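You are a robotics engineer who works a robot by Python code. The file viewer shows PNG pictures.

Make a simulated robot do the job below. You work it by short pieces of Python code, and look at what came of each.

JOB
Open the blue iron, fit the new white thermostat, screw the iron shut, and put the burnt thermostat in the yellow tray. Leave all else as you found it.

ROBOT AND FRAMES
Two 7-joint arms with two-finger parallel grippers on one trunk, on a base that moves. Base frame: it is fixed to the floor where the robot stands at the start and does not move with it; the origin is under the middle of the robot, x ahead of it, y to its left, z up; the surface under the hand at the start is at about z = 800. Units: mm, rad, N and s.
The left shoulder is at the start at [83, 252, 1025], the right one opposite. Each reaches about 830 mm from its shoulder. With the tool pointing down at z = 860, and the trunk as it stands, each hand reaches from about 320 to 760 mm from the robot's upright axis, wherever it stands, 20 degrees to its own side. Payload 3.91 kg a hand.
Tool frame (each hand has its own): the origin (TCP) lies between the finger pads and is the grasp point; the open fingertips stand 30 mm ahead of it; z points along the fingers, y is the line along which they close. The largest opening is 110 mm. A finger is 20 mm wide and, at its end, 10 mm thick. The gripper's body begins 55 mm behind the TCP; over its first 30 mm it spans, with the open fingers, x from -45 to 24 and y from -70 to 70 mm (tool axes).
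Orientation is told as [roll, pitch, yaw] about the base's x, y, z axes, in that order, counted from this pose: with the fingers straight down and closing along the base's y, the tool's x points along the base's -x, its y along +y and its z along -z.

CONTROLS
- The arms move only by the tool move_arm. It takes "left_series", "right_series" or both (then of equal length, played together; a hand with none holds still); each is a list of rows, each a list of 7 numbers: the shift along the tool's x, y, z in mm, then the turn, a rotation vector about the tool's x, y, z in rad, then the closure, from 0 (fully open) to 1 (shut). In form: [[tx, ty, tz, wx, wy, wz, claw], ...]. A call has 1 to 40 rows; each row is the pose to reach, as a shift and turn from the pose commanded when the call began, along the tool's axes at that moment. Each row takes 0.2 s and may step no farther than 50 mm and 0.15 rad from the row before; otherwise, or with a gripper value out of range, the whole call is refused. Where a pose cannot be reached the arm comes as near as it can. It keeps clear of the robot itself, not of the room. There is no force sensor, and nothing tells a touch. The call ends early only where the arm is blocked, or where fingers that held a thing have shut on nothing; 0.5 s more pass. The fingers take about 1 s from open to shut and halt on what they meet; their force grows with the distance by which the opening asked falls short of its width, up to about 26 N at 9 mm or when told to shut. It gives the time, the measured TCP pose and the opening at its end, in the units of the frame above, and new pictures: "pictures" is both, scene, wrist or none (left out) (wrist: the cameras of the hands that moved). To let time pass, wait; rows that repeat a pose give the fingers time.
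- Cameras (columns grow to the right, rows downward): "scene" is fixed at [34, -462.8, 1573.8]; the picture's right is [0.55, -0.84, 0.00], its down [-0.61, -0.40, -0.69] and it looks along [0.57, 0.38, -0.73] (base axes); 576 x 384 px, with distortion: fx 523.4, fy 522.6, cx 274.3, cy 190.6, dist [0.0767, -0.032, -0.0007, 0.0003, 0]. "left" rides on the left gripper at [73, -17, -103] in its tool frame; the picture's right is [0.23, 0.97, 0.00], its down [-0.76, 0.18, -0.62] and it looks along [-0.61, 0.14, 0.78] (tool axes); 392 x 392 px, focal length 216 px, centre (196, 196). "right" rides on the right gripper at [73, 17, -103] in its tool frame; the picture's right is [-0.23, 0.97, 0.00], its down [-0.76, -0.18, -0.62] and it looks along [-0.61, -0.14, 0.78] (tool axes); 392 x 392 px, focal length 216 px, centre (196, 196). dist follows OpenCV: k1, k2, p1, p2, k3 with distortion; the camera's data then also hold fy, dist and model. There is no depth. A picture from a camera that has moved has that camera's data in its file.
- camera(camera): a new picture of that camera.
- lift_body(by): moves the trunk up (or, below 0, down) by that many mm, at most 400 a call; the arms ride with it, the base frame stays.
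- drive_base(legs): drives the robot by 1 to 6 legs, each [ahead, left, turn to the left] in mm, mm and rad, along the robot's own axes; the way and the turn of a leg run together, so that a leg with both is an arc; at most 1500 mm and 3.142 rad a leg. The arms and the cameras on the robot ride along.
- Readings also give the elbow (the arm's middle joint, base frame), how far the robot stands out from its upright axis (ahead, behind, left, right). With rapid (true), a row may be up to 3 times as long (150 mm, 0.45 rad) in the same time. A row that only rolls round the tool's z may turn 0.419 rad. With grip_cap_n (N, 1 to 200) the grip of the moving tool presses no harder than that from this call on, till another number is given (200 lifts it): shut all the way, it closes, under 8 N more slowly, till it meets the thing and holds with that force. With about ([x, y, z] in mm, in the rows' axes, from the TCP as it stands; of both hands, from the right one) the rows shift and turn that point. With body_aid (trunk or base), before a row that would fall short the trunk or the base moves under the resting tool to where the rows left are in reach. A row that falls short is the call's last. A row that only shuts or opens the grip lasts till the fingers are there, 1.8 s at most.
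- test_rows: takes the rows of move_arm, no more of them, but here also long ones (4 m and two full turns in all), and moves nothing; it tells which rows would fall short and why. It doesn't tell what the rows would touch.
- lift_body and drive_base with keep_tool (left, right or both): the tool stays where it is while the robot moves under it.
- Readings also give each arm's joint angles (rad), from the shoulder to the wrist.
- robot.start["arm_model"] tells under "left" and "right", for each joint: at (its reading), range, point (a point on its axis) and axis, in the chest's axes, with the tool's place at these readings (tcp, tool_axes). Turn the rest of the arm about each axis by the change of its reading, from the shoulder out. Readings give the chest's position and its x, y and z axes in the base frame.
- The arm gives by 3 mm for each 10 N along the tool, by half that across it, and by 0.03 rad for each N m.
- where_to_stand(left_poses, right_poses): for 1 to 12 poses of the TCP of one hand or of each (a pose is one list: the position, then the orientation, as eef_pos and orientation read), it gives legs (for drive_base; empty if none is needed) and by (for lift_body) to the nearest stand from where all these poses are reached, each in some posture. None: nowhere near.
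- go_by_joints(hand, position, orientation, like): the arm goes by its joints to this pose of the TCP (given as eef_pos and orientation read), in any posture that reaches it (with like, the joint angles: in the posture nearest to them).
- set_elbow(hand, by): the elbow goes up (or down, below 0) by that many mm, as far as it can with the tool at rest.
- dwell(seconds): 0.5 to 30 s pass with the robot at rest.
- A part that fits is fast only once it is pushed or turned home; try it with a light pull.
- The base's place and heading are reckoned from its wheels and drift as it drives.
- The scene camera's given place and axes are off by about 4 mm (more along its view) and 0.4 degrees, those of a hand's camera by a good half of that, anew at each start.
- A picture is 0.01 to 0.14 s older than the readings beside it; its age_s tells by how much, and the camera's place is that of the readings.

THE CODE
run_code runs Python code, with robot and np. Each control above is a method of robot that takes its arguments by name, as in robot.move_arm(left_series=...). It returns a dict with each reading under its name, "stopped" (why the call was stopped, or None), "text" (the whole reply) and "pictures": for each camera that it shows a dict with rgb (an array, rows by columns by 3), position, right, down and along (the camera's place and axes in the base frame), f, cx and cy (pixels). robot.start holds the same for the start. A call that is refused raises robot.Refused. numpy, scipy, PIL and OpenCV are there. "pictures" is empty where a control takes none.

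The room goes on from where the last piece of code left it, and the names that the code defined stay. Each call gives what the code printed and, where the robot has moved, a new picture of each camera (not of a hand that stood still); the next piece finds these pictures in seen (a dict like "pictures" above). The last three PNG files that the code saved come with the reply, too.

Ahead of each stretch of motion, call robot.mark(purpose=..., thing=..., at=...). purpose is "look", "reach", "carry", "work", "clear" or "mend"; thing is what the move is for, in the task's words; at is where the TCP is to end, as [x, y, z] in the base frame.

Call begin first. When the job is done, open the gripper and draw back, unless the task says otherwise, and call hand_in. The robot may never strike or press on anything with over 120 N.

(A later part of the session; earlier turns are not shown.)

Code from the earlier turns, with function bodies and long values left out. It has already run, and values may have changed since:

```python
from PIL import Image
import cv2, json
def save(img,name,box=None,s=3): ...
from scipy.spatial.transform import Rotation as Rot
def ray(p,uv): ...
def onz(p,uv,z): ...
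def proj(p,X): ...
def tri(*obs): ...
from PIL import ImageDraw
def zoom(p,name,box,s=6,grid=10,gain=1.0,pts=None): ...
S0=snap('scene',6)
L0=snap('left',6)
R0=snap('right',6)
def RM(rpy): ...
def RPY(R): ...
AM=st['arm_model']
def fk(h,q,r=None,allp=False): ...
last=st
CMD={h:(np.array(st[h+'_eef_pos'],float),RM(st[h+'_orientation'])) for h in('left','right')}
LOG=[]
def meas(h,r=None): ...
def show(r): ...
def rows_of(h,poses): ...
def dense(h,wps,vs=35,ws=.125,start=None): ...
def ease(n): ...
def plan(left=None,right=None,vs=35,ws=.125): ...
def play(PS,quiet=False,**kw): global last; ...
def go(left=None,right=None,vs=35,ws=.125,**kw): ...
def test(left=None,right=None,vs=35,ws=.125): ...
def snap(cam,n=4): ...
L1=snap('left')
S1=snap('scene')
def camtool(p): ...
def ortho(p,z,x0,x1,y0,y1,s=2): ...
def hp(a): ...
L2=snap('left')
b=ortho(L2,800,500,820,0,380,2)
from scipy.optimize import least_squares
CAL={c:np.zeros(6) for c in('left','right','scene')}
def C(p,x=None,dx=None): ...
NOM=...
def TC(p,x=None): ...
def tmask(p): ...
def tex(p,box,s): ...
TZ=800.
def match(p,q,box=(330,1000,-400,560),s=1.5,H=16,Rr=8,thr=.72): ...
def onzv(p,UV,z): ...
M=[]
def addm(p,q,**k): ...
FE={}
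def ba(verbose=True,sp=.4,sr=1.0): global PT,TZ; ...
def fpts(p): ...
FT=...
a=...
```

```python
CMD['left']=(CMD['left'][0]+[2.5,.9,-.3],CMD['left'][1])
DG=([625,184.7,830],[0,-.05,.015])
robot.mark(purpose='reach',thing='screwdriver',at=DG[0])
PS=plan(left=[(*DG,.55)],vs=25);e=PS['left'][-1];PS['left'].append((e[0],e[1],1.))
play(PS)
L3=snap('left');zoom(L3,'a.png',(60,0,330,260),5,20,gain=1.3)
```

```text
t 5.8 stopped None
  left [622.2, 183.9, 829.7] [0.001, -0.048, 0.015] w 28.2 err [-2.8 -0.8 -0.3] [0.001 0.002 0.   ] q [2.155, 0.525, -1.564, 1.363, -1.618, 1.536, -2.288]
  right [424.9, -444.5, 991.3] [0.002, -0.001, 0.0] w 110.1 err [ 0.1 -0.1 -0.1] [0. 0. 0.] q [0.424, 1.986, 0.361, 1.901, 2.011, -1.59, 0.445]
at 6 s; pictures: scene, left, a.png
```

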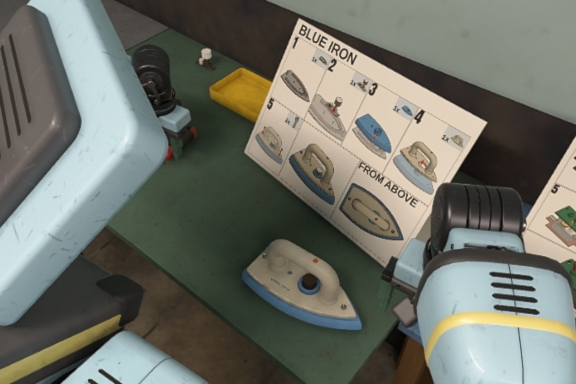

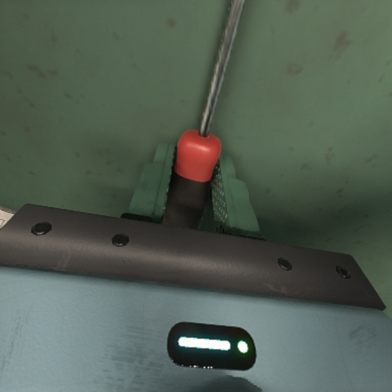

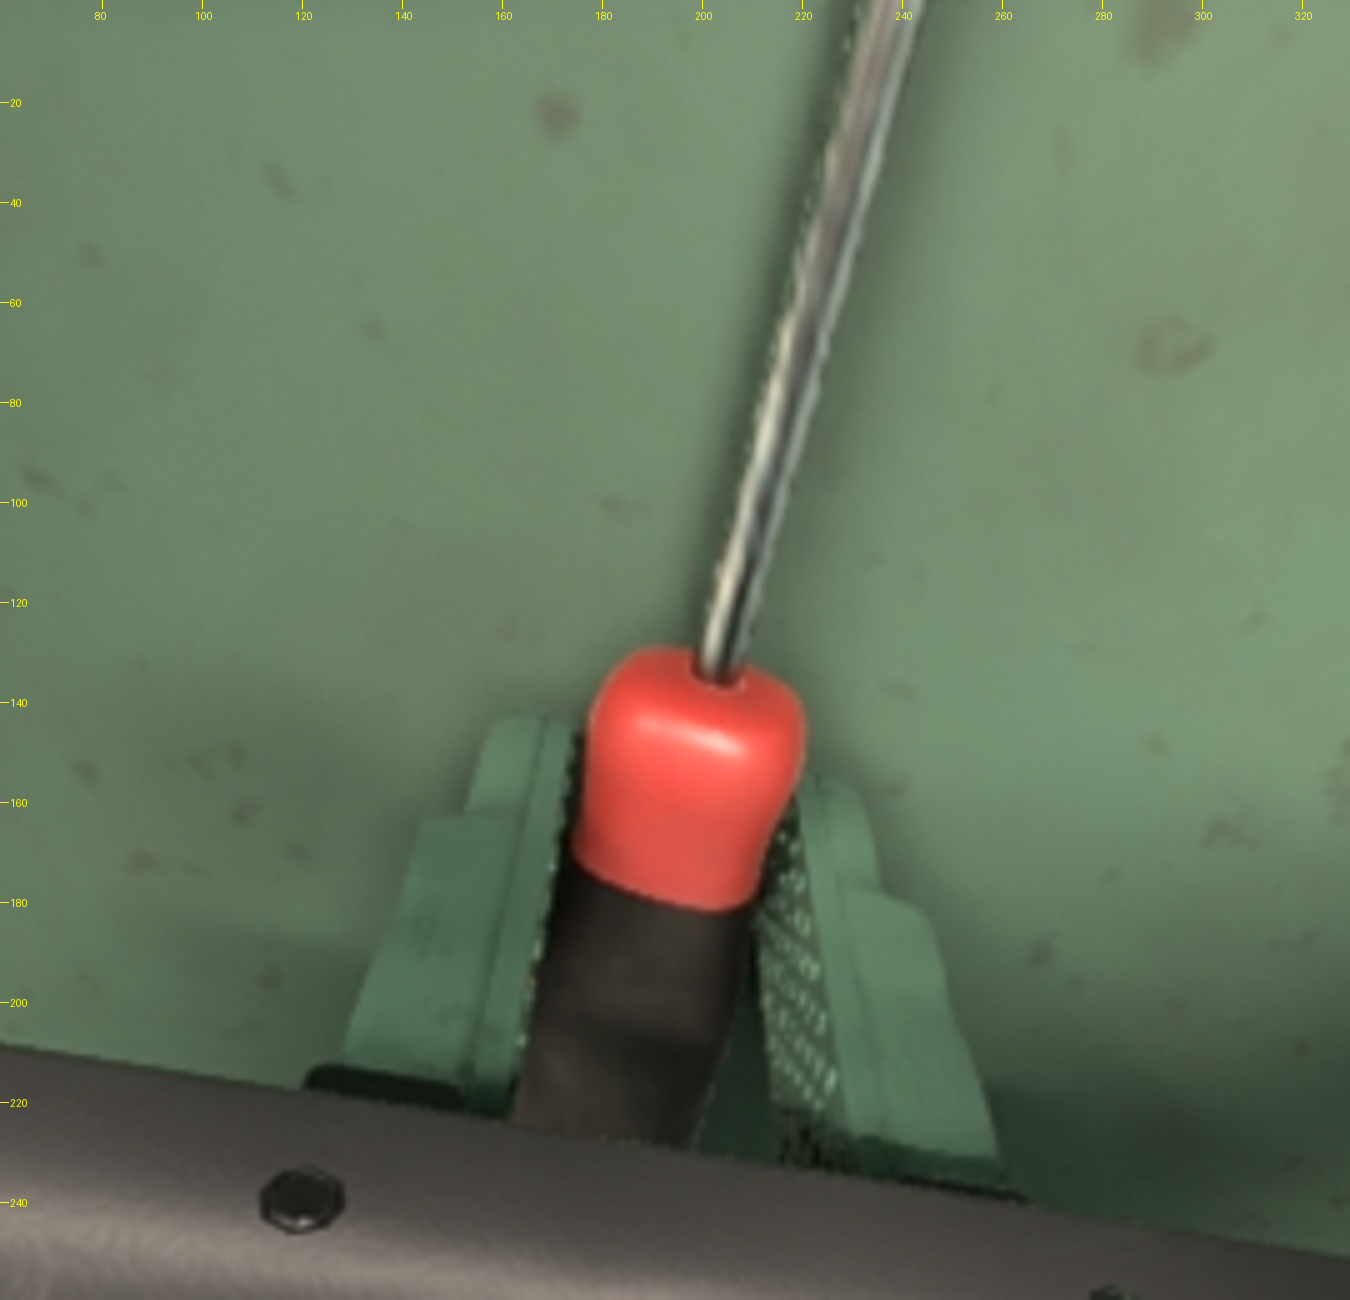

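```python
print(camtool(L3),L3['position'],last['robot x, y, heading'],last['chest position'])
print([(r['robot x, y, heading'],r['chest position']) for r in LOG])
addm(L2,L3);addm(L1,L3);ba()
for p in(L0,L1,L2,L3):
    print(p['dx'].round(2), fk('left',p['r']['left_joint angles'],p['r'])[0].round(1),p['r']['left_eef_pos'],p['cmd']['left'][0])
def RZX(z,x):
    z=np.array(z,float);z/=np.linalg.norm(z);x=np.array(x,float);x-=z*(x@z);x/=np.linalg.norm(x);return np.array([x,np.cross(z,x),z]).T
def hz(a,dn=0,up=False):
    z=[np.cos(a)*np.cos(dn),np.sin(a)*np.cos(dn),-np.sin(dn)];return RZX(z,[0,0,1 if up else -1])
for a in(-.6,-.9,-1.2,-1.57):
    print(a,RPY(hz(a)).round(2))
    test(left=[([615,180,900],),([540,60,980],hz(a/2,.5)),([500,-80,980],hz(a))])
```

```text
(array([  72.9,  -16.8, -103.9]), array([ 2.250e-01,  9.743e-01, -1.000e-04]), array([-0.606 ,  0.1401,  0.783 ])) [544.7 165.8 930. ] [-2.5, 0.4, 0.0] [66.3, -0.1, 1037.3]
[([-2.5, 0.4, 0.0], [66.1, -0.1, 1037.3]), ([-2.5, 0.4, 0.0], [66.3, 0.0, 1037.3]), ([-2.5, 0.4, 0.0], [66.3, -0.1, 1037.3])]
34 [1.43 0.26 0.  ] [0.29 0.71 0.  ]
29 [1.46 0.3  0.  ] [0.19 0.56 0.  ]
left [ 2.28 -0.8   1.37 -1.09 -5.64  3.02] sd [0.3 0.3 0.6 1.5 1.4 1.6]
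right [-1.35 -1.32  1.34  0.06 -0.4   0.33] sd [0.7 0.6 0.7 3.8 3.7 3.1]
scene [ 1.55  0.2  -1.01  2.45  5.53  4.27] sd [3.5 3.4 3.6 3.4 4.  4.4]
TZ 796.82 0.69 dx rms [0.16 0.41 0.56 0.65 0.21 0.28]
match [0.08, 0.08, 0.14, 0.11, 0.14]
tool [[-0.0, 0.2], [0.1, -0.3], [0.3, -0.3], [-0.2, 0.3], [0.7, 0.1], [-0.0, -0.5], [-0.8, 0.7], [0.2, -0.1], [-0.0, -0.0], [-0.3, -0.2], [-0.1, 0.1]]
dtip [498.5 182.6 803.2] sd [0.5 0.6 1.4] [-0.1  0.1  0.1 -0.1]
dhole [689.9 182.5 826.8] sd [4.1 0.7 4.7] [ 0.  -0.1 -0.1  0.2  0.1 -0.2]
dblack [514.3 183.1 802.9] sd [0.6 0.6 1.7] [ 0.4 -0.3 -0.2  0.2]
sheetL [714.7  53.  797.8] sd [2.4 1.5 2.6] [-0.   0.1 -0.   0. ]
rear [ 486.8 -152.2  829.2] sd [1.9 1.2 3.3] [ 0. -0.  0. -0.]
front [ 468.2 -317.3  835. ] sd [4.7 3.9 8.9] [-0.   0.1  0.   0.1]
hole [ 481.7 -207.7  827.2] sd [1.6 1.5 2.8] [ 0. -0.  0. -0.]
[-0.03  0.29  0.16 -0.96 -0.36  0.49] [ 430.6  -44.7 1013.8] [429.0, -44.8, 1013.7] [ 429.   -44.8 1013.7]
[ 0.21  0.2  -0.22  0.13  0.31 -0.02] [561.9 181.6 981. ] [562.1, 180.6, 980.7] [560. 180. 980.]
[-0.33 -0.94 -1.02  1.32 -0.29  0.17] [621.  181.8 885.5] [622.3, 183.3, 884.2] [620. 182. 885.]
[ 0.17  0.39  1.05 -0.5  -0.07 -0.52] [622.4 184.4 830.6] [622.2, 183.9, 829.7] [625.  184.7 830. ]
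solution.py:74: UserWarning: Gimbal lock detected. Setting third angle to zero since it is not possible to uniquely determine all angles.
-0.6 [-0.6  -1.57  0.  ]
17 left hand would fall short: row 15, 16, 17 (row 15: joint 5 at its end (1 is at the shoulder); short by 34.0 mm and 0.122 rad; another posture of the arm reaches the last pose; with body_aid the robot looks for a place from which the rows are in reach)
-0.9 [-0.9  -1.57  0.  ]
18 every row is in reach
-1.2 [-1.2  -1.57  0.  ]
20 every row is in reach
-1.57 [-1.57 -1.57  0.  ]
22 every row is in reach
at 6 s; pictures: scene
```

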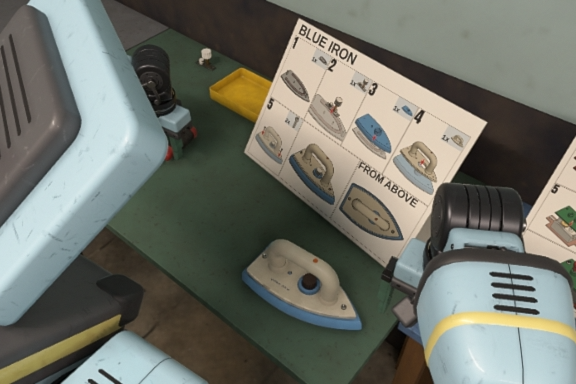

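```python
import warnings;warnings.filterwarnings('ignore')
CMD['left']=(CMD['left'][0]-[1.7,.5,-.3],CMD['left'][1]);DG=(CMD['left'][0].copy(),CMD['left'][1].copy())
HL=(np.array([510,-50,965.]),hz(-np.pi/2))
WL=[([618,182,885],),([560,90,965],hz(-.7,.7)),HL]
WR=[([510,-245,975],[0,0,0],.4)]
test(left=WL,right=WR)
robot.mark(purpose='carry',thing='screwdriver',at=HL[0].tolist())
go(left=WL,right=WR)
L4=snap('left');R1=snap('right');S2=snap('scene')
zoom(R1,'a.png',(60,20,340,220),5,20,gain=1.2)
```

```text
21 every row is in reach
t 11.9 stopped None
  left [510.0, -50.4, 964.0] [0.764, -1.57, -2.335] w 28.2 err [ 0.  -0.4 -1. ] [ 0.001 -0.001 -0.   ] q [2.388, 0.529, -2.033, 1.799, -2.26, -0.522, -2.412]
  right [509.6, -245.8, 975.9] [-0.005, 0.0, -0.003] w 65.8 err [-0.4 -0.8  0.9] [-0.005  0.    -0.003] q [-0.152, 2.445, 0.881, 1.782, 2.138, -1.388, 0.813]
at 12 s; pictures: scene, right, left, a.png
```

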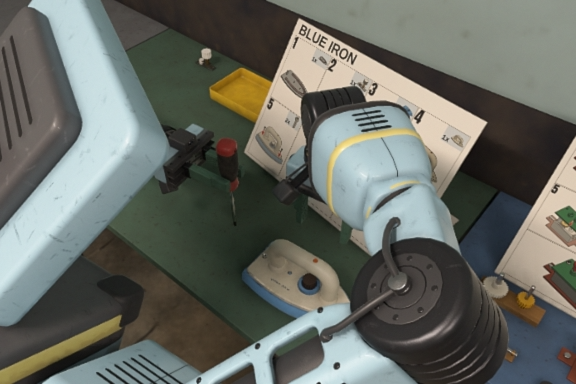

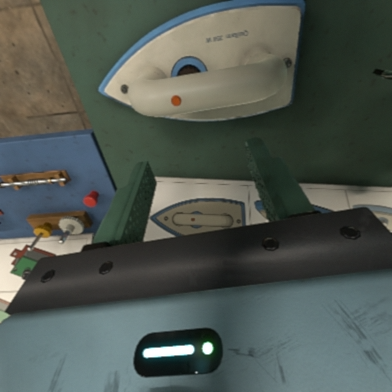

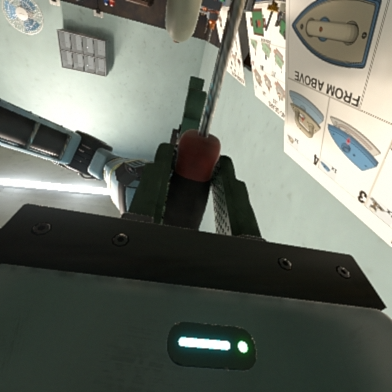

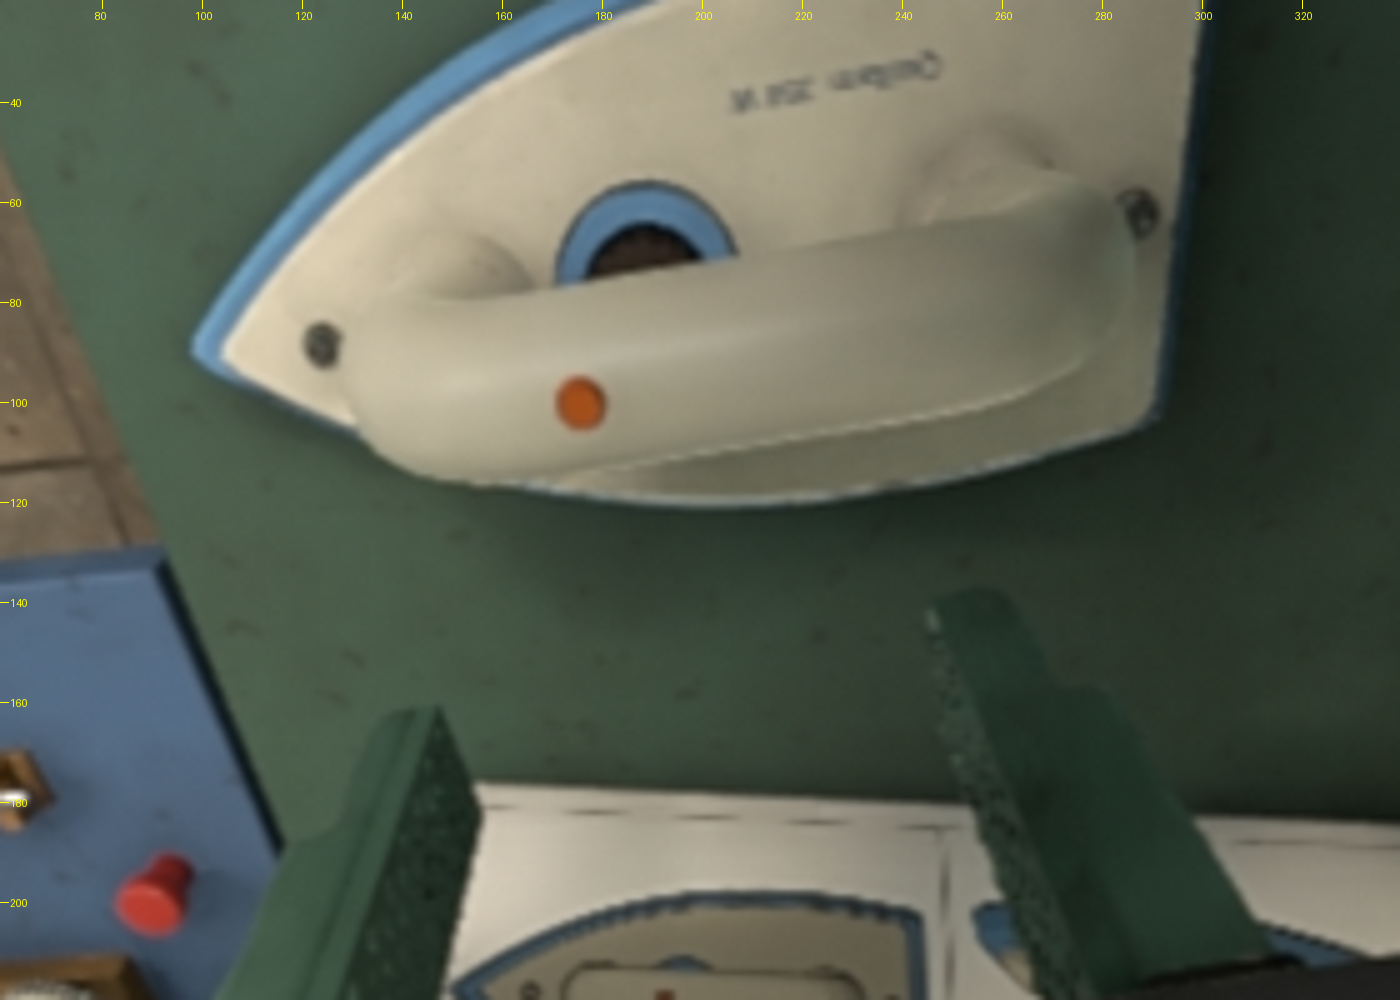

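```python
def multi(items,name,s=14,h=20,cols=3):
    ims=[]
    for it in items:
        p,uv=it[:2];g=it[2] if len(it)>2 else 1.3;pts=it[3] if len(it)>3 else None
        u,v=int(round(uv[0])),int(round(uv[1]));zoom(p,'/tmp/t.png',(u-h,v-h,u+h,v+h),s,5 if s>=9 else 10,g,pts);ims.append(Image.open('/tmp/t.png').copy())
    W=2*h*s;o=Image.new('RGB',(W*min(cols,len(ims)),W*((len(ims)+cols-1)//cols)))
    for i,m in enumerate(ims): o.paste(m,(W*(i%cols),W*(i//cols)))
    o.save(name)
multi([(R1,(124,88)),(R1,(287,62),1.8),(R1,(376,72),2.2),(R1,(176,100)),(S2,(234,215),2),(S2,(227,152),2)],'a.png',12)
zoom(L4,'b.png',(100,0,392,260),5,20,gain=1.3)
addm(R0,R1);addm(L0,R1)
```

```text
few 1
29 [ 2.3  -0.53  0.  ] [0.18 0.23 0.  ]
at 12 s; pictures: t.png, a.png, b.png
```

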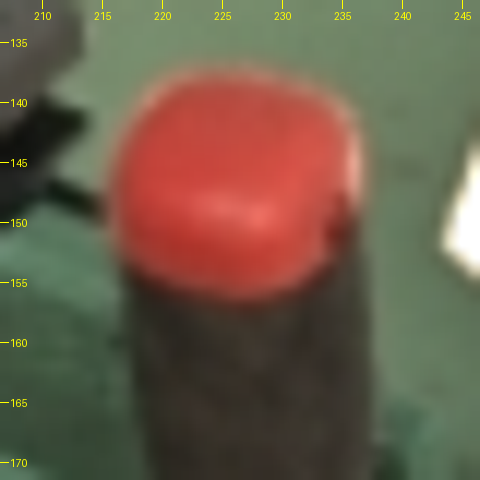

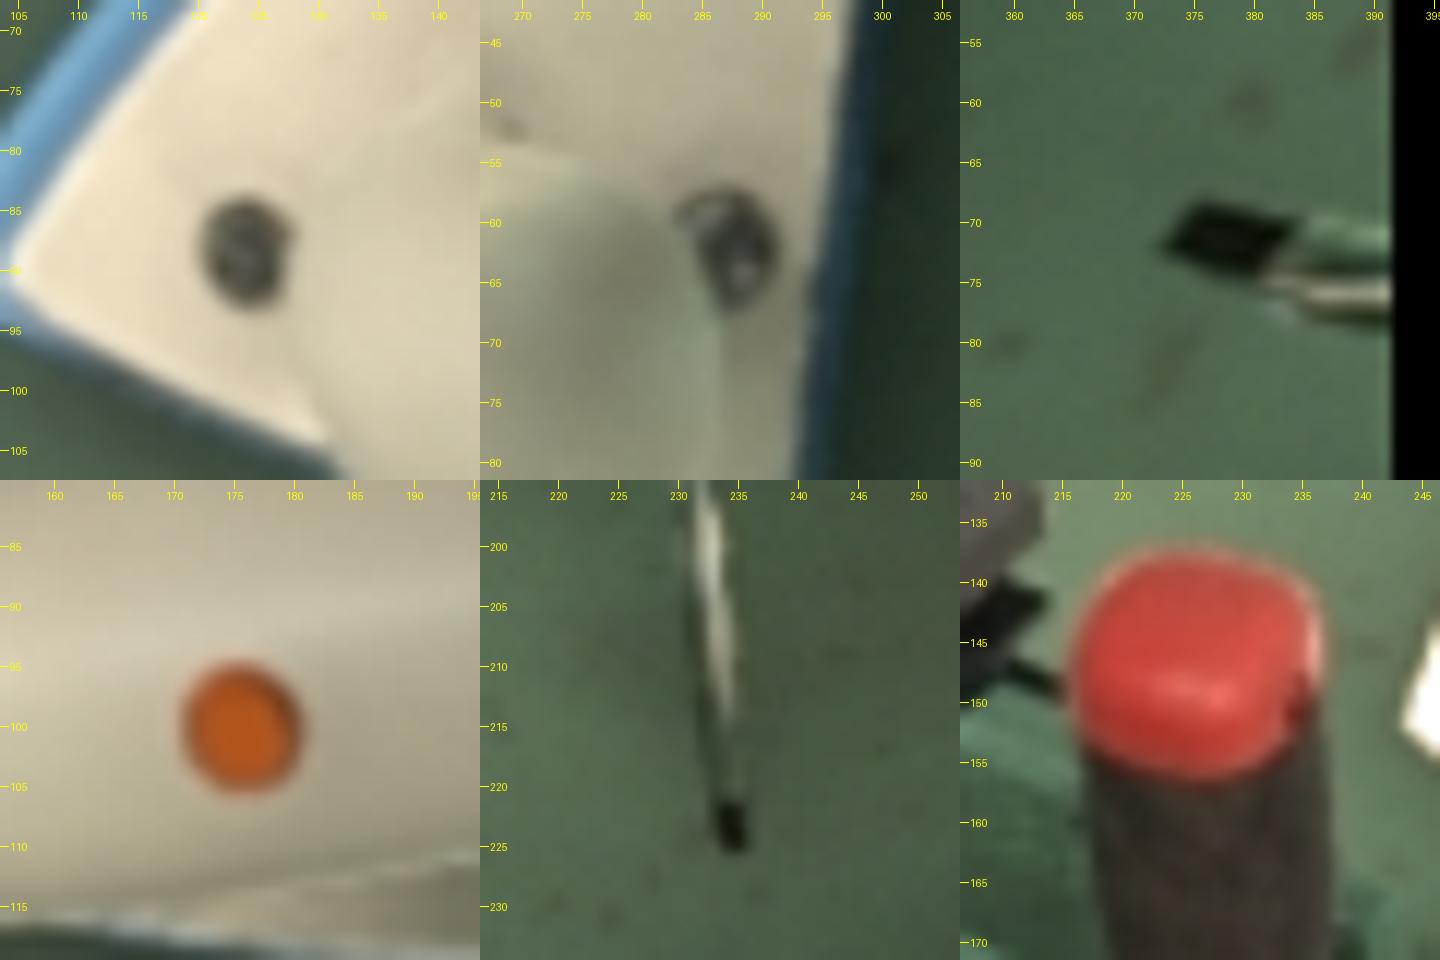

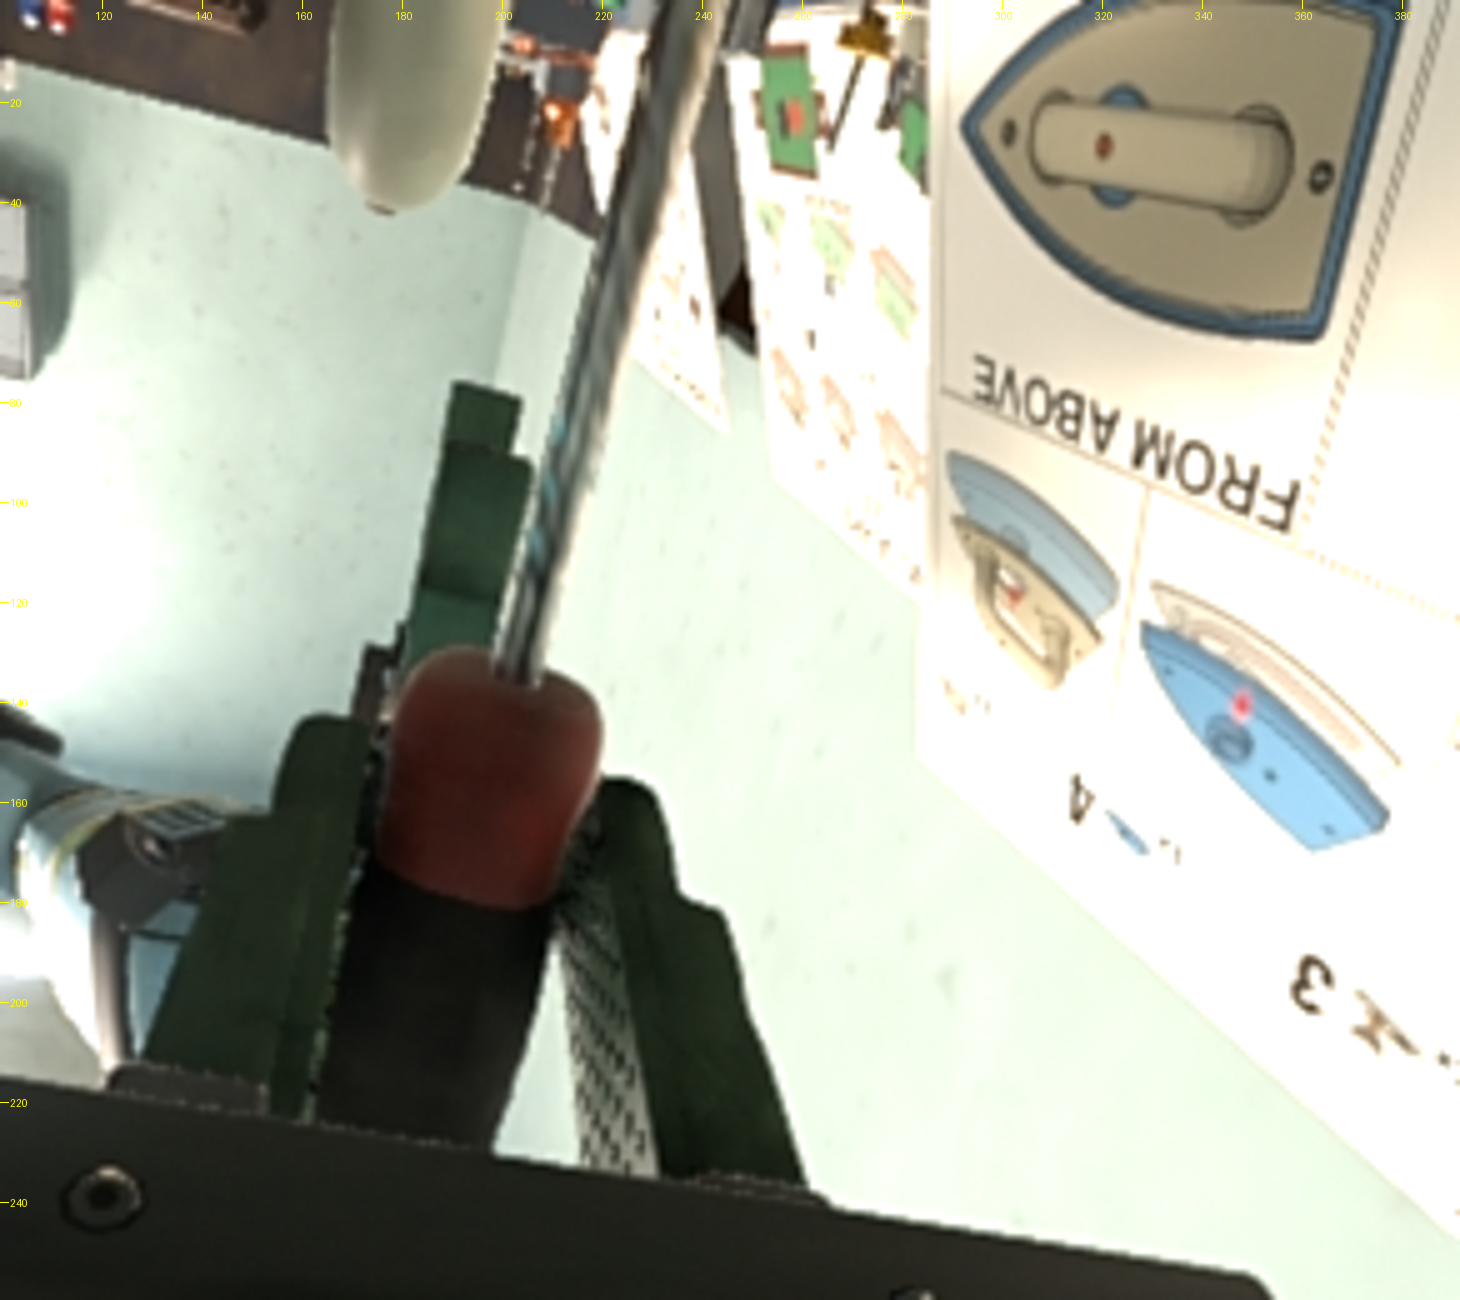

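```python
def zimg(p,box,s=6,grid=10,gain=1.0,pts=None):
    img=np.clip(np.asarray(p['rgb'],float)*gain,0,255).astype(np.uint8)
    im=Image.fromarray(img).crop(box); im=im.resize((im.width*s,im.height*s),Image.BICUBIC)
    d=ImageDraw.Draw(im)
    if grid:
        for x in range((box[0]//grid+1)*grid,box[2],grid):
            X=(x-box[0]+.5)*s; d.line([(X,0),(X,8)],fill=(255,255,0)); d.text((X-8,10),str(x),fill=(255,255,0))
        for y in range((box[1]//grid+1)*grid,box[3],grid):
            Y=(y-box[1]+.5)*s; d.line([(0,Y),(8,Y)],fill=(255,255,0)); d.text((10,Y-5),str(y),fill=(255,255,0))
    if pts is not None:
        for u,v in pts:
            X=(u-box[0]+.5)*s;Y=(v-box[1]+.5)*s; d.ellipse([X-2,Y-2,X+2,Y+2],outline=(255,0,0))
    return im
def multi(items,name,s=12,h=20,cols=3):
    ims=[]
    for it in items:
        p,uv=it[:2];g=it[2] if len(it)>2 else 1.3;pts=it[3] if len(it)>3 else None
        u,v=int(round(uv[0])),int(round(uv[1]));ims.append(zimg(p,(u-h,v-h,u+h,v+h),s,5 if s>=9 else 10,g,pts))
    W=2*h*s;o=Image.new('RGB',(W*min(cols,len(ims)),W*((len(ims)+cols-1)//cols)))
    for i,m in enumerate(ims): o.paste(m,(W*(i%cols),W*(i//cols)))
    o.save(name)
FE['front'].append((R1,(124,88.4)));FE['rear'].append((R1,(287,62.2)))
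FE['lamp']=[(R1,(175.6,100.2)),(S0,(315,260.2)),(L4,(176,41.3))]
FE['tip2']=[(R1,(372.2,72)),(S2,(234.7,225.6))]
FT+=[(R1,np.array(uv),Y) for uv,Y in zip([(146.8,160.6),(156,183),(244.8,140.3),None],fpts(R1)) if uv]
ba()
print('tip expected',HL[0]+HL[1]@(DG[1].T@(PT['dtip']-[622.4,184.4,830.3])))
WR=[([510,-190,1065],None,.45),([510,-71,1088],[0,0,0],.5)]
test(right=WR+[([510,-71,1010],)])
```

```text
left [ 2.25 -0.74  1.13 -0.31 -5.55  3.05] sd [0.3 0.3 0.5 1.5 1.3 1.4]
right [-1.15 -1.83  1.77 -2.21 -1.3   3.46] sd [0.4 0.5 0.5 2.7 2.2 1.8]
scene [ 0.08 -1.59 -1.23  2.03  4.67  2.65] sd [3.2 3.3 3.  3.4 3.5 3.9]
TZ 797.03 0.61 dx rms [0.17 0.41 0.47 0.66 0.26 0.27]
match [0.09, 0.08, 0.14, 0.11, 0.13, 0.09]
tool [[0.2, 0.3], [0.3, -0.1], [0.2, -0.2], [-0.3, 0.4], [0.8, 0.3], [-0.1, -0.4], [-0.9, 0.8], [-0.2, 0.4], [-0.3, 0.3], [-0.2, -0.4], [-0.0, -0.1], [0.5, -0.4], [0.9, -0.2], [-0.7, -1.2]]
dtip [498.2 182.6 803.4] sd [0.5 0.6 1.3] [-0.1  0.1  0.1 -0.1]
dhole [686.  182.1 831.1] sd [2.5 0.6 2.9] [ 0.  -0.1 -0.2  0.1  0.1 -0.1]
dblack [513.9 183.1 803.2] sd [0.6 0.6 1.6] [ 0.4 -0.3 -0.2  0.2]
sheetL [712.3  54.4 800.3] sd [1.4 0.9 1.6] [-0.1  0.2 -0.   0.1]
rear [ 485.2 -151.   832.7] sd [0.5 0.5 1.1] [ 0.1 -0.1  0.1  0.1 -0.1 -0.1]
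front [ 471.3 -314.6  829.8] sd [0.6 0.5 1.2] [ 0.2  0.6  0.2 -0.   0.   0.1]
hole [ 480.3 -206.1  830.2] sd [0.8 0.7 1.3] [ 0. -0.  0. -0.]
lamp [ 475.4 -253.2  911.3] sd [0.5 0.5 0.8] [-0.1  0.3 -0.4 -2.  -0.8 -0.2]
tip2 [514.6 -66.2 827.9] sd [1.2 2.1 3.1] [-0. -0. -0. -0.]
tip expected [510.03995434 -70.61037764 839.59870226]
11 right hand would fall short: row 5, 6, 7, 8, 9, 10, 11 (row 5: joint 2 at its end (1 is at the shoulder); short by 14.0 mm and 0.0 rad; another posture of the arm reaches the last pose; with body_aid the robot looks for a place from which the rows are in reach)
at 12 s; pictures: scene
```

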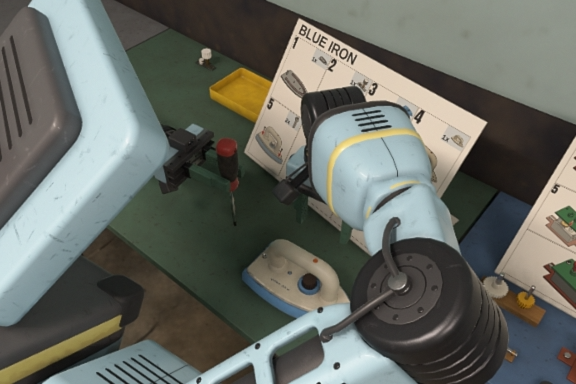

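```python
FE['lamp']=FE['lamp'][:2];del FE['tip2'];ba()
print(onz(C(R1),(372.2,72),839.5))
def ik(h,pos,R,q0,r=None,w=.5):
    lo,hi=np.array(AM[h]['range']).T
    def f(q):
        p,Q=fk(h,q,r);return np.r_[p-pos,300*Rot.from_matrix(Q@R.T).as_rotvec(),w*(q-q0)]
    s=least_squares(f,np.clip(q0,lo+.06,hi-.06),bounds=(lo+.05,hi-.05));return s.x,np.linalg.norm(s.fun[:6])
qr=np.array(last['right_joint angles'])
for pos in([510,-71,1088],[510,-71,1010],[485,-151,1005],[471,-315,1005],[510,-245,1080]):
    for q0 in([2.6,.4,-1.6,1.6,1.5,-1.7,1.3],[2.6,.4,1.6,1.6,1.5,-1.7,1.3]):
        q,e=ik('right',np.array(pos),RM([0,0,0]),np.array(q0));print(pos,q.round(2),round(e,1),fk('right',q,allp=True)[2][3].round())
```

```text
left [ 2.29 -0.82  1.37 -0.7  -5.59  3.72] sd [0.3 0.3 0.5 1.5 1.3 1.4]
right [-0.99 -1.96  1.76 -2.66 -2.18  3.34] sd [0.4 0.5 0.5 2.6 2.2 1.8]
scene [ 1.35 -0.73 -1.6   2.34  3.82  4.34] sd [3.3 3.3 3.1 3.3 3.6 3.8]
TZ 796.71 0.62 dx rms [0.16 0.42 0.53 0.66 0.25 0.28]
match [0.09, 0.08, 0.13, 0.11, 0.13, 0.09]
tool [[-0.1, 0.3], [0.1, -0.1], [0.3, -0.2], [-0.3, 0.3], [0.7, 0.3], [-0.1, -0.4], [-0.9, 0.7], [-0.2, 0.4], [-0.3, 0.4], [-0.3, -0.3], [-0.0, 0.0], [0.5, -0.3], [0.9, -0.2], [-0.7, -1.1]]
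dtip [498.3 182.7 803.1] sd [0.5 0.6 1.3] [-0.1  0.1  0.1 -0.1]
dhole [686.6 182.2 830.4] sd [2.7 0.6 3.1] [ 0.  -0.1 -0.2  0.1  0.1 -0.1]
dblack [514.1 183.2 802.9] sd [0.6 0.6 1.6] [ 0.4 -0.3 -0.2  0.2]
sheetL [712.7  54.2 799.7] sd [1.5 1.  1.7] [-0.1  0.1 -0.   0.1]
rear [ 485.2 -150.9  832.3] sd [0.5 0.5 1.1] [-0.1 -0.3  0.1  0.1 -0.2 -0.1]
front [ 471.2 -314.7  829.3] sd [0.6 0.5 1.2] [ 0.1  0.3  0.2 -0.1 -0.   0.2]
hole [ 480.4 -206.4  829.1] sd [0.8 0.7 1.4] [ 0. -0.  0. -0.]
lamp [ 476.9 -254.1  903.6] sd [0.7 0.5 1.9] [-0.  0. -0.  0.]
[510.78595035 -73.90565926 839.5       ]
[510, -71, 1088] [ 2.6   0.32 -1.41  1.4   1.95 -1.91  1.19] 0.0 [ 377. -326. 1165.]
[510, -71, 1088] [ 2.92 -0.35  2.52  0.66  0.77  1.96  2.95] 136.6 [ 334. -152. 1222.]
[510, -71, 1010] [ 2.5   0.38 -1.48  1.57  1.88 -1.78  1.24] 0.0 [ 387. -345. 1129.]
[510, -71, 1010] [ 2.79 -0.35  2.52  0.7   0.79  1.86  2.95] 159.2 [ 357. -152. 1189.]
[485, -151, 1005] [ 2.52  0.62 -1.5   1.79  1.91 -1.77  1.21] 0.0 [ 353. -421. 1124.]
[485, -151, 1005] [ 2.92 -0.35  2.52  1.1   0.72  1.69  2.8 ] 145.2 [ 334. -152. 1222.]
[471, -315, 1005] [ 2.56  1.04 -1.54  1.87  1.88 -1.86  0.88] 0.0 [ 263. -522. 1099.]
[471, -315, 1005] [ 2.92 -0.35  2.17  1.56  0.85  1.5   2.23] 81.7 [ 331. -159. 1229.]
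[510, -245, 1080] [ 2.63  0.74 -1.48  1.59  1.94 -1.96  0.93] 0.0 [ 320. -454. 1144.]
[510, -245, 1080] [ 2.92 -0.35  2.19  1.06  0.82  1.83  2.62] 90.7 [ 331. -159. 1229.]
at 12 s; pictures: none, as the robot has not moved
```

```python
for pos in([510,-71,1095],[490,-170,1085]):
    q,e=ik('right',np.array(pos),RM([0,0,0]),np.array([2.7,.4,-1.6,1.6,1.9,-1.7,1.3]));print(q.round(2))
    for s in np.linspace(0,1,11):
        p,R,J=fk('right',qr+(q-qr)*s,allp=True);print(p.round(),R[:,2].round(2),J[3].round(),J[5].round())
# sheet plane
A=PT['sheetL'];B=onz(C(R1),(154.5,176),TZ);print(A,B)
for z in(1040,1060,1080,1100): print(z,onz(C(S0),(298.5,18),z).round(),onz(C(S0),(487.5,122),z).round())
```

```text
[ 2.7   0.32 -1.54  1.39  2.04 -1.84  1.14]
[ 510. -244.  976.] [-0.   -0.01 -1.  ] [ 282. -446. 1208.] [ 510. -242. 1166.]
[ 502. -366. 1025.] [ 0.1   0.03 -0.99] [ 204. -502. 1208.] [ 483. -371. 1214.]
[ 471. -458. 1036.] [ 0.18  0.14 -0.97] [ 139. -545. 1171.] [ 438. -484. 1221.]
[ 447. -506. 1011.] [ 0.23  0.3  -0.93] [ 105. -573. 1109.] [ 403. -563. 1187.]
[ 449. -506.  972.] [ 0.24  0.48 -0.84] [ 110. -583. 1040.] [ 404. -598. 1132.]
[ 476. -461.  944.] [ 0.18  0.64 -0.75] [ 151. -576.  985.] [ 443. -582. 1087.]
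[ 513. -384.  944.] [ 0.06  0.72 -0.69] [ 217. -550.  961.] [ 502. -520. 1076.]
[ 539. -291.  972.] [-0.09  0.7  -0.71] [ 289. -510.  976.] [ 555. -423. 1107.]
[ 543. -199. 1013.] [-0.18  0.56 -0.81] [ 347. -456. 1028.] [ 577. -305. 1168.]
[ 530. -123. 1056.] [-0.15  0.31 -0.94] [ 375. -394. 1105.] [ 559. -182. 1234.]
[ 510.  -71. 1095.] [ 0. -0. -1.] [ 364. -326. 1189.] [ 510.  -71. 1285.]
[ 2.71  0.61 -1.55  1.62  2.05 -1.86  1.09]
[ 510. -244.  976.] [-0.   -0.01 -1.  ] [ 282. -446. 1208.] [ 510. -242. 1166.]
[ 499. -356. 1023.] [ 0.09 -0.   -1.  ] [ 207. -496. 1215.] [ 482. -356. 1213.]
[ 465. -441. 1039.] [ 0.15  0.08 -0.99] [ 142. -536. 1188.] [ 438. -456. 1227.]
[ 436. -489. 1024.] [ 0.19  0.22 -0.96] [ 102. -565. 1137.] [ 400. -530. 1206.]
[ 428. -497.  993.] [ 0.2   0.38 -0.9 ] [  95. -581. 1076.] [ 390. -569. 1165.]
[ 443. -468.  968.] [ 0.17  0.52 -0.84] [ 121. -583. 1023.] [ 411. -567. 1127.]
[ 470. -412.  962.] [ 0.08  0.61 -0.79] [ 173. -571.  993.] [ 454. -527. 1112.]
[ 493. -341.  978.] [-0.03  0.6  -0.8 ] [ 236. -547.  995.] [ 498. -455. 1130.]
[ 504. -270. 1009.] [-0.1   0.49 -0.87] [ 293. -511. 1032.] [ 523. -363. 1174.]
[ 501. -210. 1046.] [-0.1   0.28 -0.95] [ 328. -467. 1095.] [ 519. -263. 1228.]
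[ 490. -170. 1085.] [ 0. -0. -1.] [ 333. -416. 1174.] [ 490. -170. 1275.]
[712.68327205  54.2040559  799.68268005] [ 601.24957665 -333.92600401  796.71390377]
1040 [ 892.   31. 1040.] [ 769. -392. 1040.]
1060 [ 860.   13. 1060.] [ 742. -394. 1060.]
1080 [ 828.   -6. 1080.] [ 714. -397. 1080.]
1100 [ 796.  -24. 1100.] [ 687. -400. 1100.]
at 12 s; pictures: none, as the robot has not moved
```

```python
robot.mark(purpose='reach',thing='screwdriver',at=[490,-170,1085])
try:
    r=robot.go_by_joints(hand='right',position=[490,-170,1085],orientation=[0,0,0],like=q.tolist());last=r;LOG.append(r)
    CMD['right']=(np.array([490,-170,1085.]),RM([0,0,0]));show(r)
except robot.Refused as e: print(e)
```

```text
t 18.6 stopped None
  left [510.2, -50.5, 964.5] [0.33, -1.569, -1.901] w 28.2 err [ 0.2 -0.5 -0.5] [ 0.002 -0.001 -0.   ] q [2.388, 0.527, -2.035, 1.799, -2.258, -0.522, -2.414]
  right [489.4, -171.0, 1084.8] [0.001, 0.003, 0.005] w 65.8 err [-0.6 -1.  -0.2] [0.001 0.003 0.005] q [2.676, 0.602, -1.508, 1.62, 2.026, -1.885, 1.103]
at 19 s; pictures: scene, right, left
```

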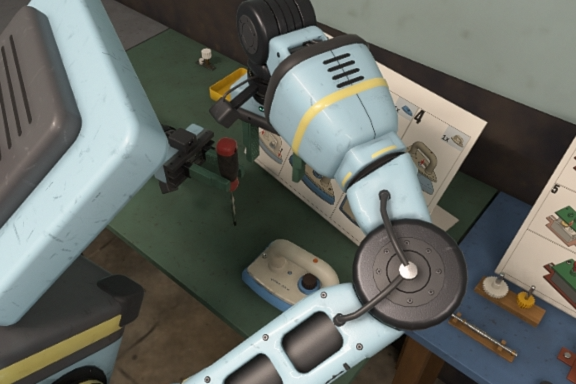

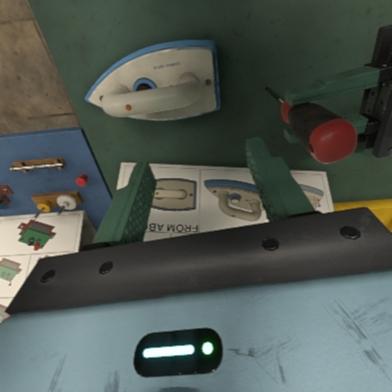

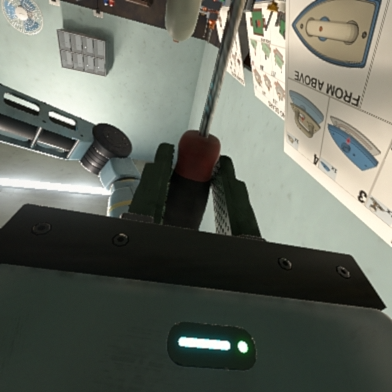

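```python
R2=snap('right')
robot.mark(purpose='reach',thing='screwdriver',at=[510,-71,1083])
go(right=[([510,-71,1083],[0,0,0],.5)])
R3=snap('right')
addm(R1,R2);addm(R2,R3);addm(R1,R3);addm(L0,R3);addm(L0,R2)
multi([(R2,(266,88),2),(R2,(209,82)),(R2,(101,98)),(R2,(128,108))],'b.png',12,20,2)
zoom(R3,'a.png',(100,20,300,240),6,10,gain=1.8)
```

```text
t 20.0 stopped None
  left [510.1, -50.5, 964.5] [0.359, -1.57, -1.929] w 28.2 err [ 0.1 -0.5 -0.5] [ 0.001 -0.     0.001] q [2.388, 0.527, -2.035, 1.799, -2.258, -0.522, -2.414]
  right [510.6, -71.4, 1082.7] [-0.004, 0.004, 0.003] w 55.9 err [ 0.6 -0.4 -0.3] [-0.004  0.004  0.003] q [2.667, 0.319, -1.524, 1.408, 2.016, -1.84, 1.157]
20 [1.93 0.57 0.  ] [0.22 0.18 0.  ]
51 [-1.71 -0.36  0.  ] [0.49 0.49 0.  ]
14 [0.03 0.59 0.  ] [0.08 0.33 0.  ]
36 [0.17 0.26 0.  ] [0.15 0.24 0.  ]
51 [1.9  0.85 0.  ] [0.18 0.23 0.  ]
at 20 s; pictures: scene, right, b.png, a.png
```

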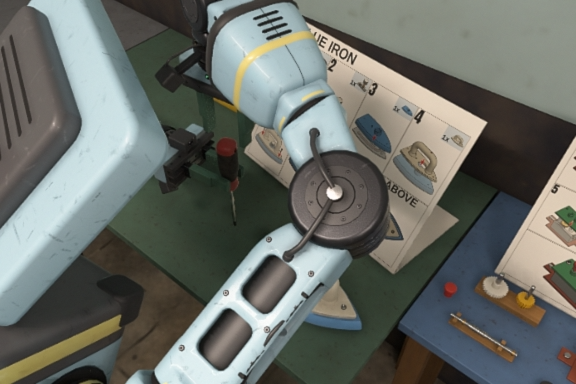

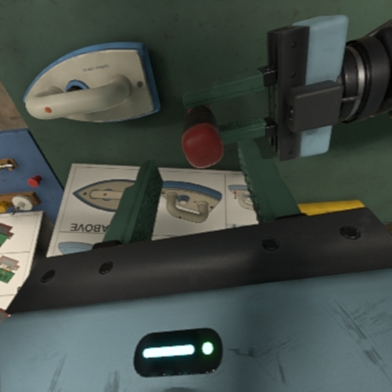

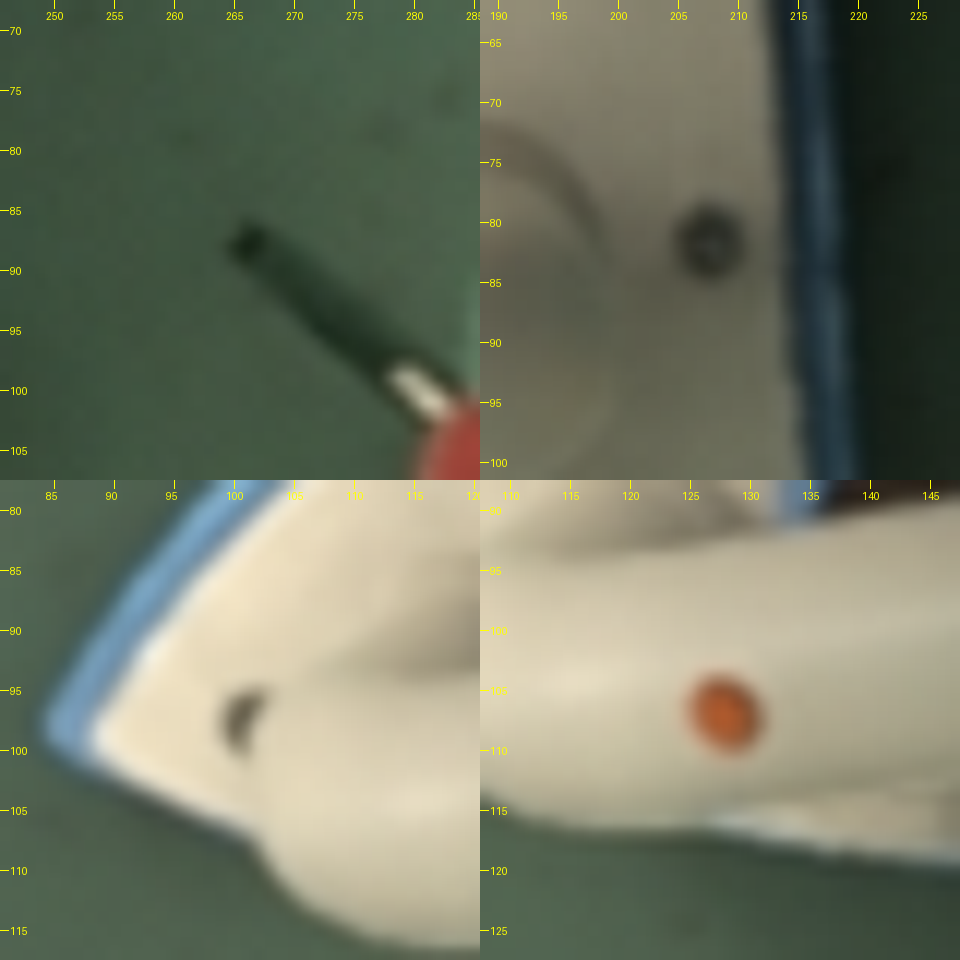

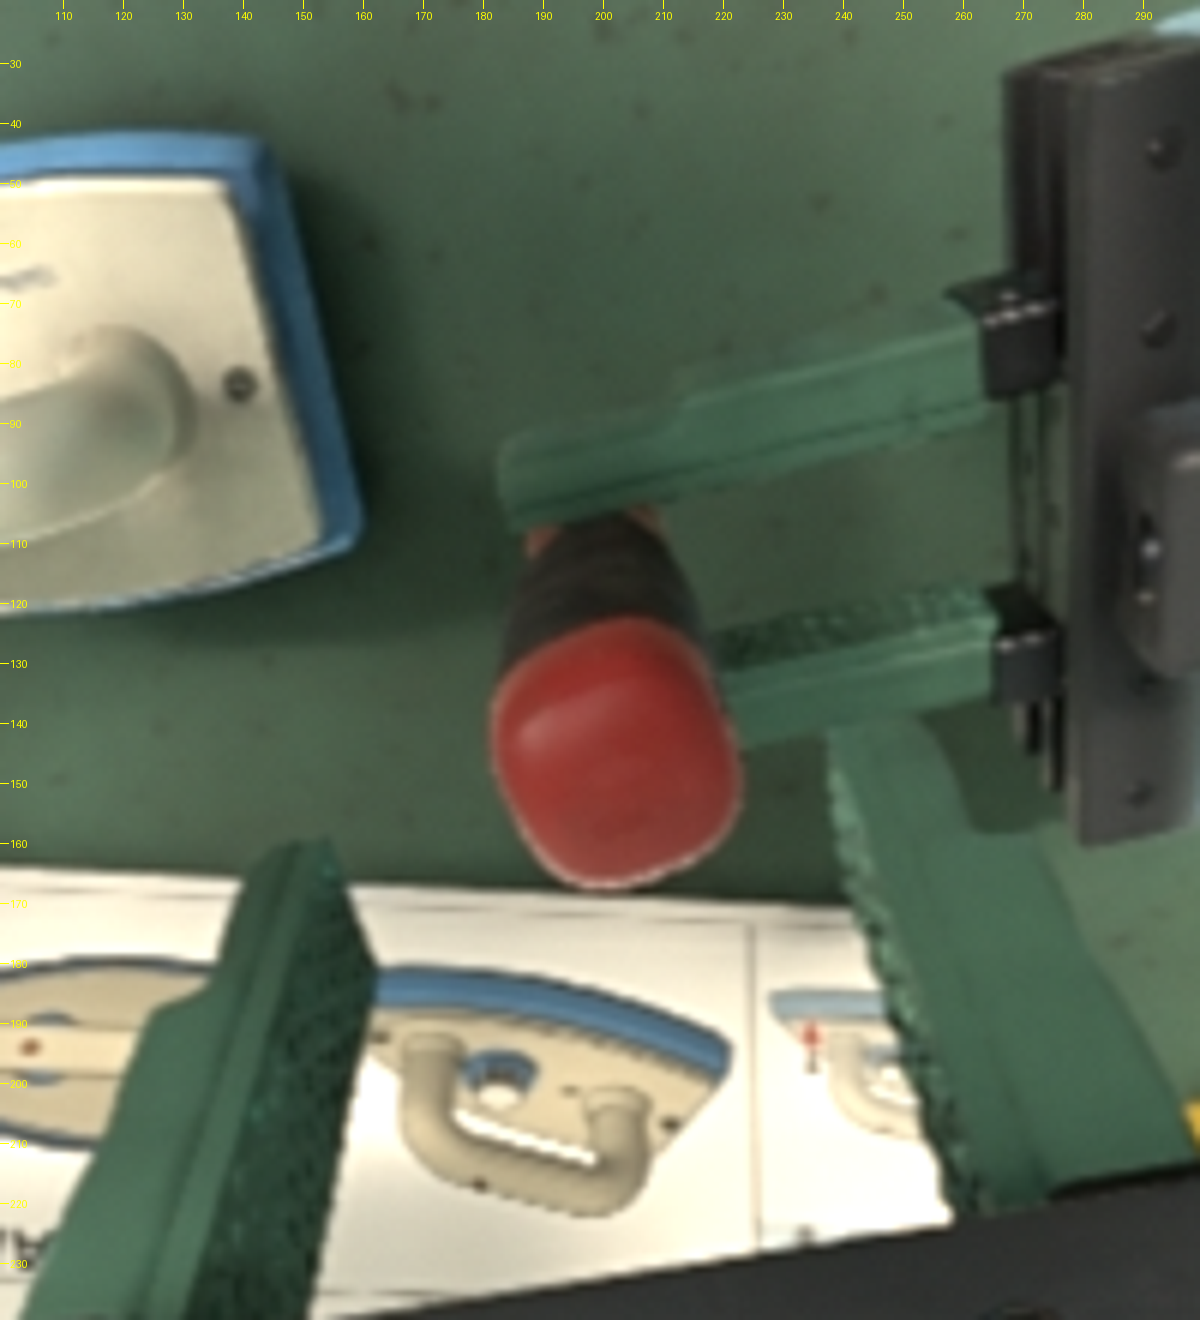

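```python
FE['rear']+=[(R2,(207.7,81.8)),(R3,(139.4,83.7))];FE['lamp']+=[(R2,(127.9,107))]
FE['tip2']=[(R1,(372.2,72)),(R2,(264.7,87))]
ba(sp=.6,sr=2)
def poses(p):
    h=p['cam'];c=p['cmd'][h];out=[]
    A=np.array([p['right'],p['down'],p['along']]).T;Rc=A@np.linalg.inv(NOM[h][1].T);U,_,V=np.linalg.svd(Rc);Rc=U@V
    q=C(p,np.zeros(6));Rb=np.array([q['right'],q['down'],q['along']]).T@np.linalg.inv(NOM[h][1].T)
    for t,R in(meas(h,p['r']),(np.array(p['position'])-Rc@NOM[h][0],Rc),fk(h,p['r'][h+'_joint angles'],p['r']),(q['position']-Rb@NOM[h][0],Rb)):
        out.append(np.r_[t-c[0],1000*Rot.from_matrix(R@c[1].T).as_rotvec()].round(1))
    return out
np.set_printoptions(suppress=True,linewidth=200)
for p in(L0,L1,L2,L3,L4,R0,R1,R2,R3): print(*poses(p))
def redc(p,box):
    a=np.asarray(p['rgb']);m=(a[...,0]>a[...,1]*1.5)&(a[...,0]>35);mm=np.zeros_like(m);mm[box[1]:box[3],box[0]:box[2]]=1;v,u=np.where(m&mm);return u.mean(),v.mean()
c2=redc(R2,(305,112,362,168));c3=redc(R3,(178,120,226,170));cs=redc(S2,(212,134,240,160));print(c2,c3,cs)
print(tri((C(R2),c2),(C(R3),c3)),tri((C(R2),c2),(C(R3),c3),(C(S2),cs)))
print(onz(C(R3),(198.5,109),950))
```

```text
left [ 2.2  -0.78  1.26 -0.6  -4.85  2.71] sd [0.3 0.3 0.5 1.9 1.7 1.6]
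right [-1.27 -2.07  1.8  -3.38 -0.54  3.88] sd [0.4 0.4 0.5 2.1 1.8 1.6]
scene [ 1.2  -1.01 -0.64  2.16  3.92  3.84] sd [3.3 3.2 3.1 3.3 3.6 3.8]
TZ 796.8 0.68 dx rms [0.23 0.44 0.47 1.07 0.54 0.46]
match [0.08, 0.08, 0.14, 0.1, 0.12, 0.09, 0.07, 0.07, 0.04, 0.06, 0.07]
tool [[0.0, 0.2], [0.1, -0.2], [0.2, -0.2], [-0.3, 0.4], [0.7, 0.2], [-0.1, -0.4], [-0.9, 0.8], [-0.2, 0.5], [-0.3, 0.4], [-0.2, -0.3], [0.0, -0.0], [0.4, -0.3], [0.9, -0.2], [-0.7, -1.1]]
dtip [498.1 182.6 803.2] sd [0.6 0.6 1.4] [-0.1  0.1  0.1 -0.1]
dhole [686.7 182.3 830. ] sd [2.7 0.7 3.2] [ 0.  -0.1 -0.2  0.1  0.1 -0.1]
dblack [513.8 183.1 802.9] sd [0.6 0.7 1.6] [ 0.4 -0.3 -0.2  0.1]
sheetL [712.7  54.3 799.6] sd [1.6 1.  1.8] [-0.1  0.1 -0.   0.1]
rear [ 485.2 -151.2  832.7] sd [0.5 0.5 1. ] [ 0.  -0.3 -0.1  0.1 -0.2  0.   0.1 -0.3  0.2 -0.2]
front [ 471.  -314.5  830.1] sd [0.7 0.6 1.4] [ 0.   0.2  0.1 -0.1 -0.   0.2]
hole [ 480.4 -206.4  829.6] sd [0.8 0.7 1.4] [ 0. -0.  0. -0.]
lamp [ 476.4 -254.2  904.8] sd [0.6 0.6 1.6] [-0.1 -0.1 -0.  -0.   0.1  0.1]
tip2 [512.3 -70.5 834.2] sd [0.7 1.  1.8] [-0.  -0.2  0.   0.7]
[0. 0. 0. 0. 0. 0.] [ 1.3  1.4 -1.  -0.   1.2  1.2] [ 1.6  0.1  0.1 -1.6 -0.7  1.5] [ 1.6  1.3 -1.   0.2 -0.2  0.5]
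[ 2.1  0.6  0.7  0.   0.  -1. ] [ 2.5  1.  -0.3 -0.1 -0.3  0.1] [ 1.9  1.6  1.   0.2 -0.6  0.9] [2.4 1.2 0.  0.  0.6 0.2]
[ 2.3  1.3 -0.8  4.   0.1 -2. ] [ 3.5  0.8 -0.7  4.3 -1.2 -2.6] [ 1.  -0.2  0.5  3.2 -0.8 -4.1] [ 1.9  0.1 -0.7  3.9  0.8 -3.1]
[-2.8 -0.8 -0.3  1.   2.   0. ] [-2.8 -0.8  0.5  0.9  3.2 -2.5] [-2.6 -0.3  0.6 -0.9  3.2 -0.2] [-2.1 -0.3 -0.   0.4  2.7 -2.3]
[ 0.  -0.4 -1.   0.6 -0.6 -0.2] [ 0.7 -0.6 -0.8  1.3  0.6 -0.7] [ 0.7  1.5 -0.5  0.2 -0.5 -0.3] [ 0.4 -0.6 -1.   1.6  0.5 -1.2]
[0. 0. 0. 0. 0. 0.] [-1.6 -1.5 -0.5 -4.  -0.2  0.5] [-0.  -0.7  0.4 -1.8 -1.4  0.2] [-1.7 -1.1 -0.4 -3.1  0.   1. ]
[-0.4 -0.8  0.9 -5.   0.  -3. ] [-1.   0.6 -0.3 -6.6  0.9  1. ] [-0.   0.9  0.9 -9.3  1.8  0.7] [-0.7  0.1 -0.  -7.3  0.3 -0.3]
[-0.6 -1.  -0.2  1.   3.   5. ] [-1.7 -0.1 -1.7  1.5  4.3  3.7] [ 0.8 -0.3  1.6  1.4  4.   2.2] [-0.8  0.1 -1.2  1.6  2.3  3. ]
[ 0.6 -0.4 -0.3 -4.   4.   3. ] [-0.1  0.4  0.1 -3.3  3.5  3.5] [ 0.6  0.3  2.7 -4.3  2.6  3.4] [-0.2  0.2 -0.2 -3.1  3.4  3.4]
(np.float64(332.31553398058253), np.float64(139.74696601941747)) (np.float64(202.0095029239766), np.float64(144.30263157894737)) (np.float64(225.9051987767584), np.float64(147.60550458715596))
(array([ 508.95939221,  -66.96840367, 1026.8440676 ]), [0.28, 0.28]) (array([ 509.36190293,  -66.84047727, 1025.54910112]), [0.51, 0.53, 0.56])
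[505.41254449 -68.24383809 950.        ]
at 20 s; pictures: none, as the robot has not moved
```

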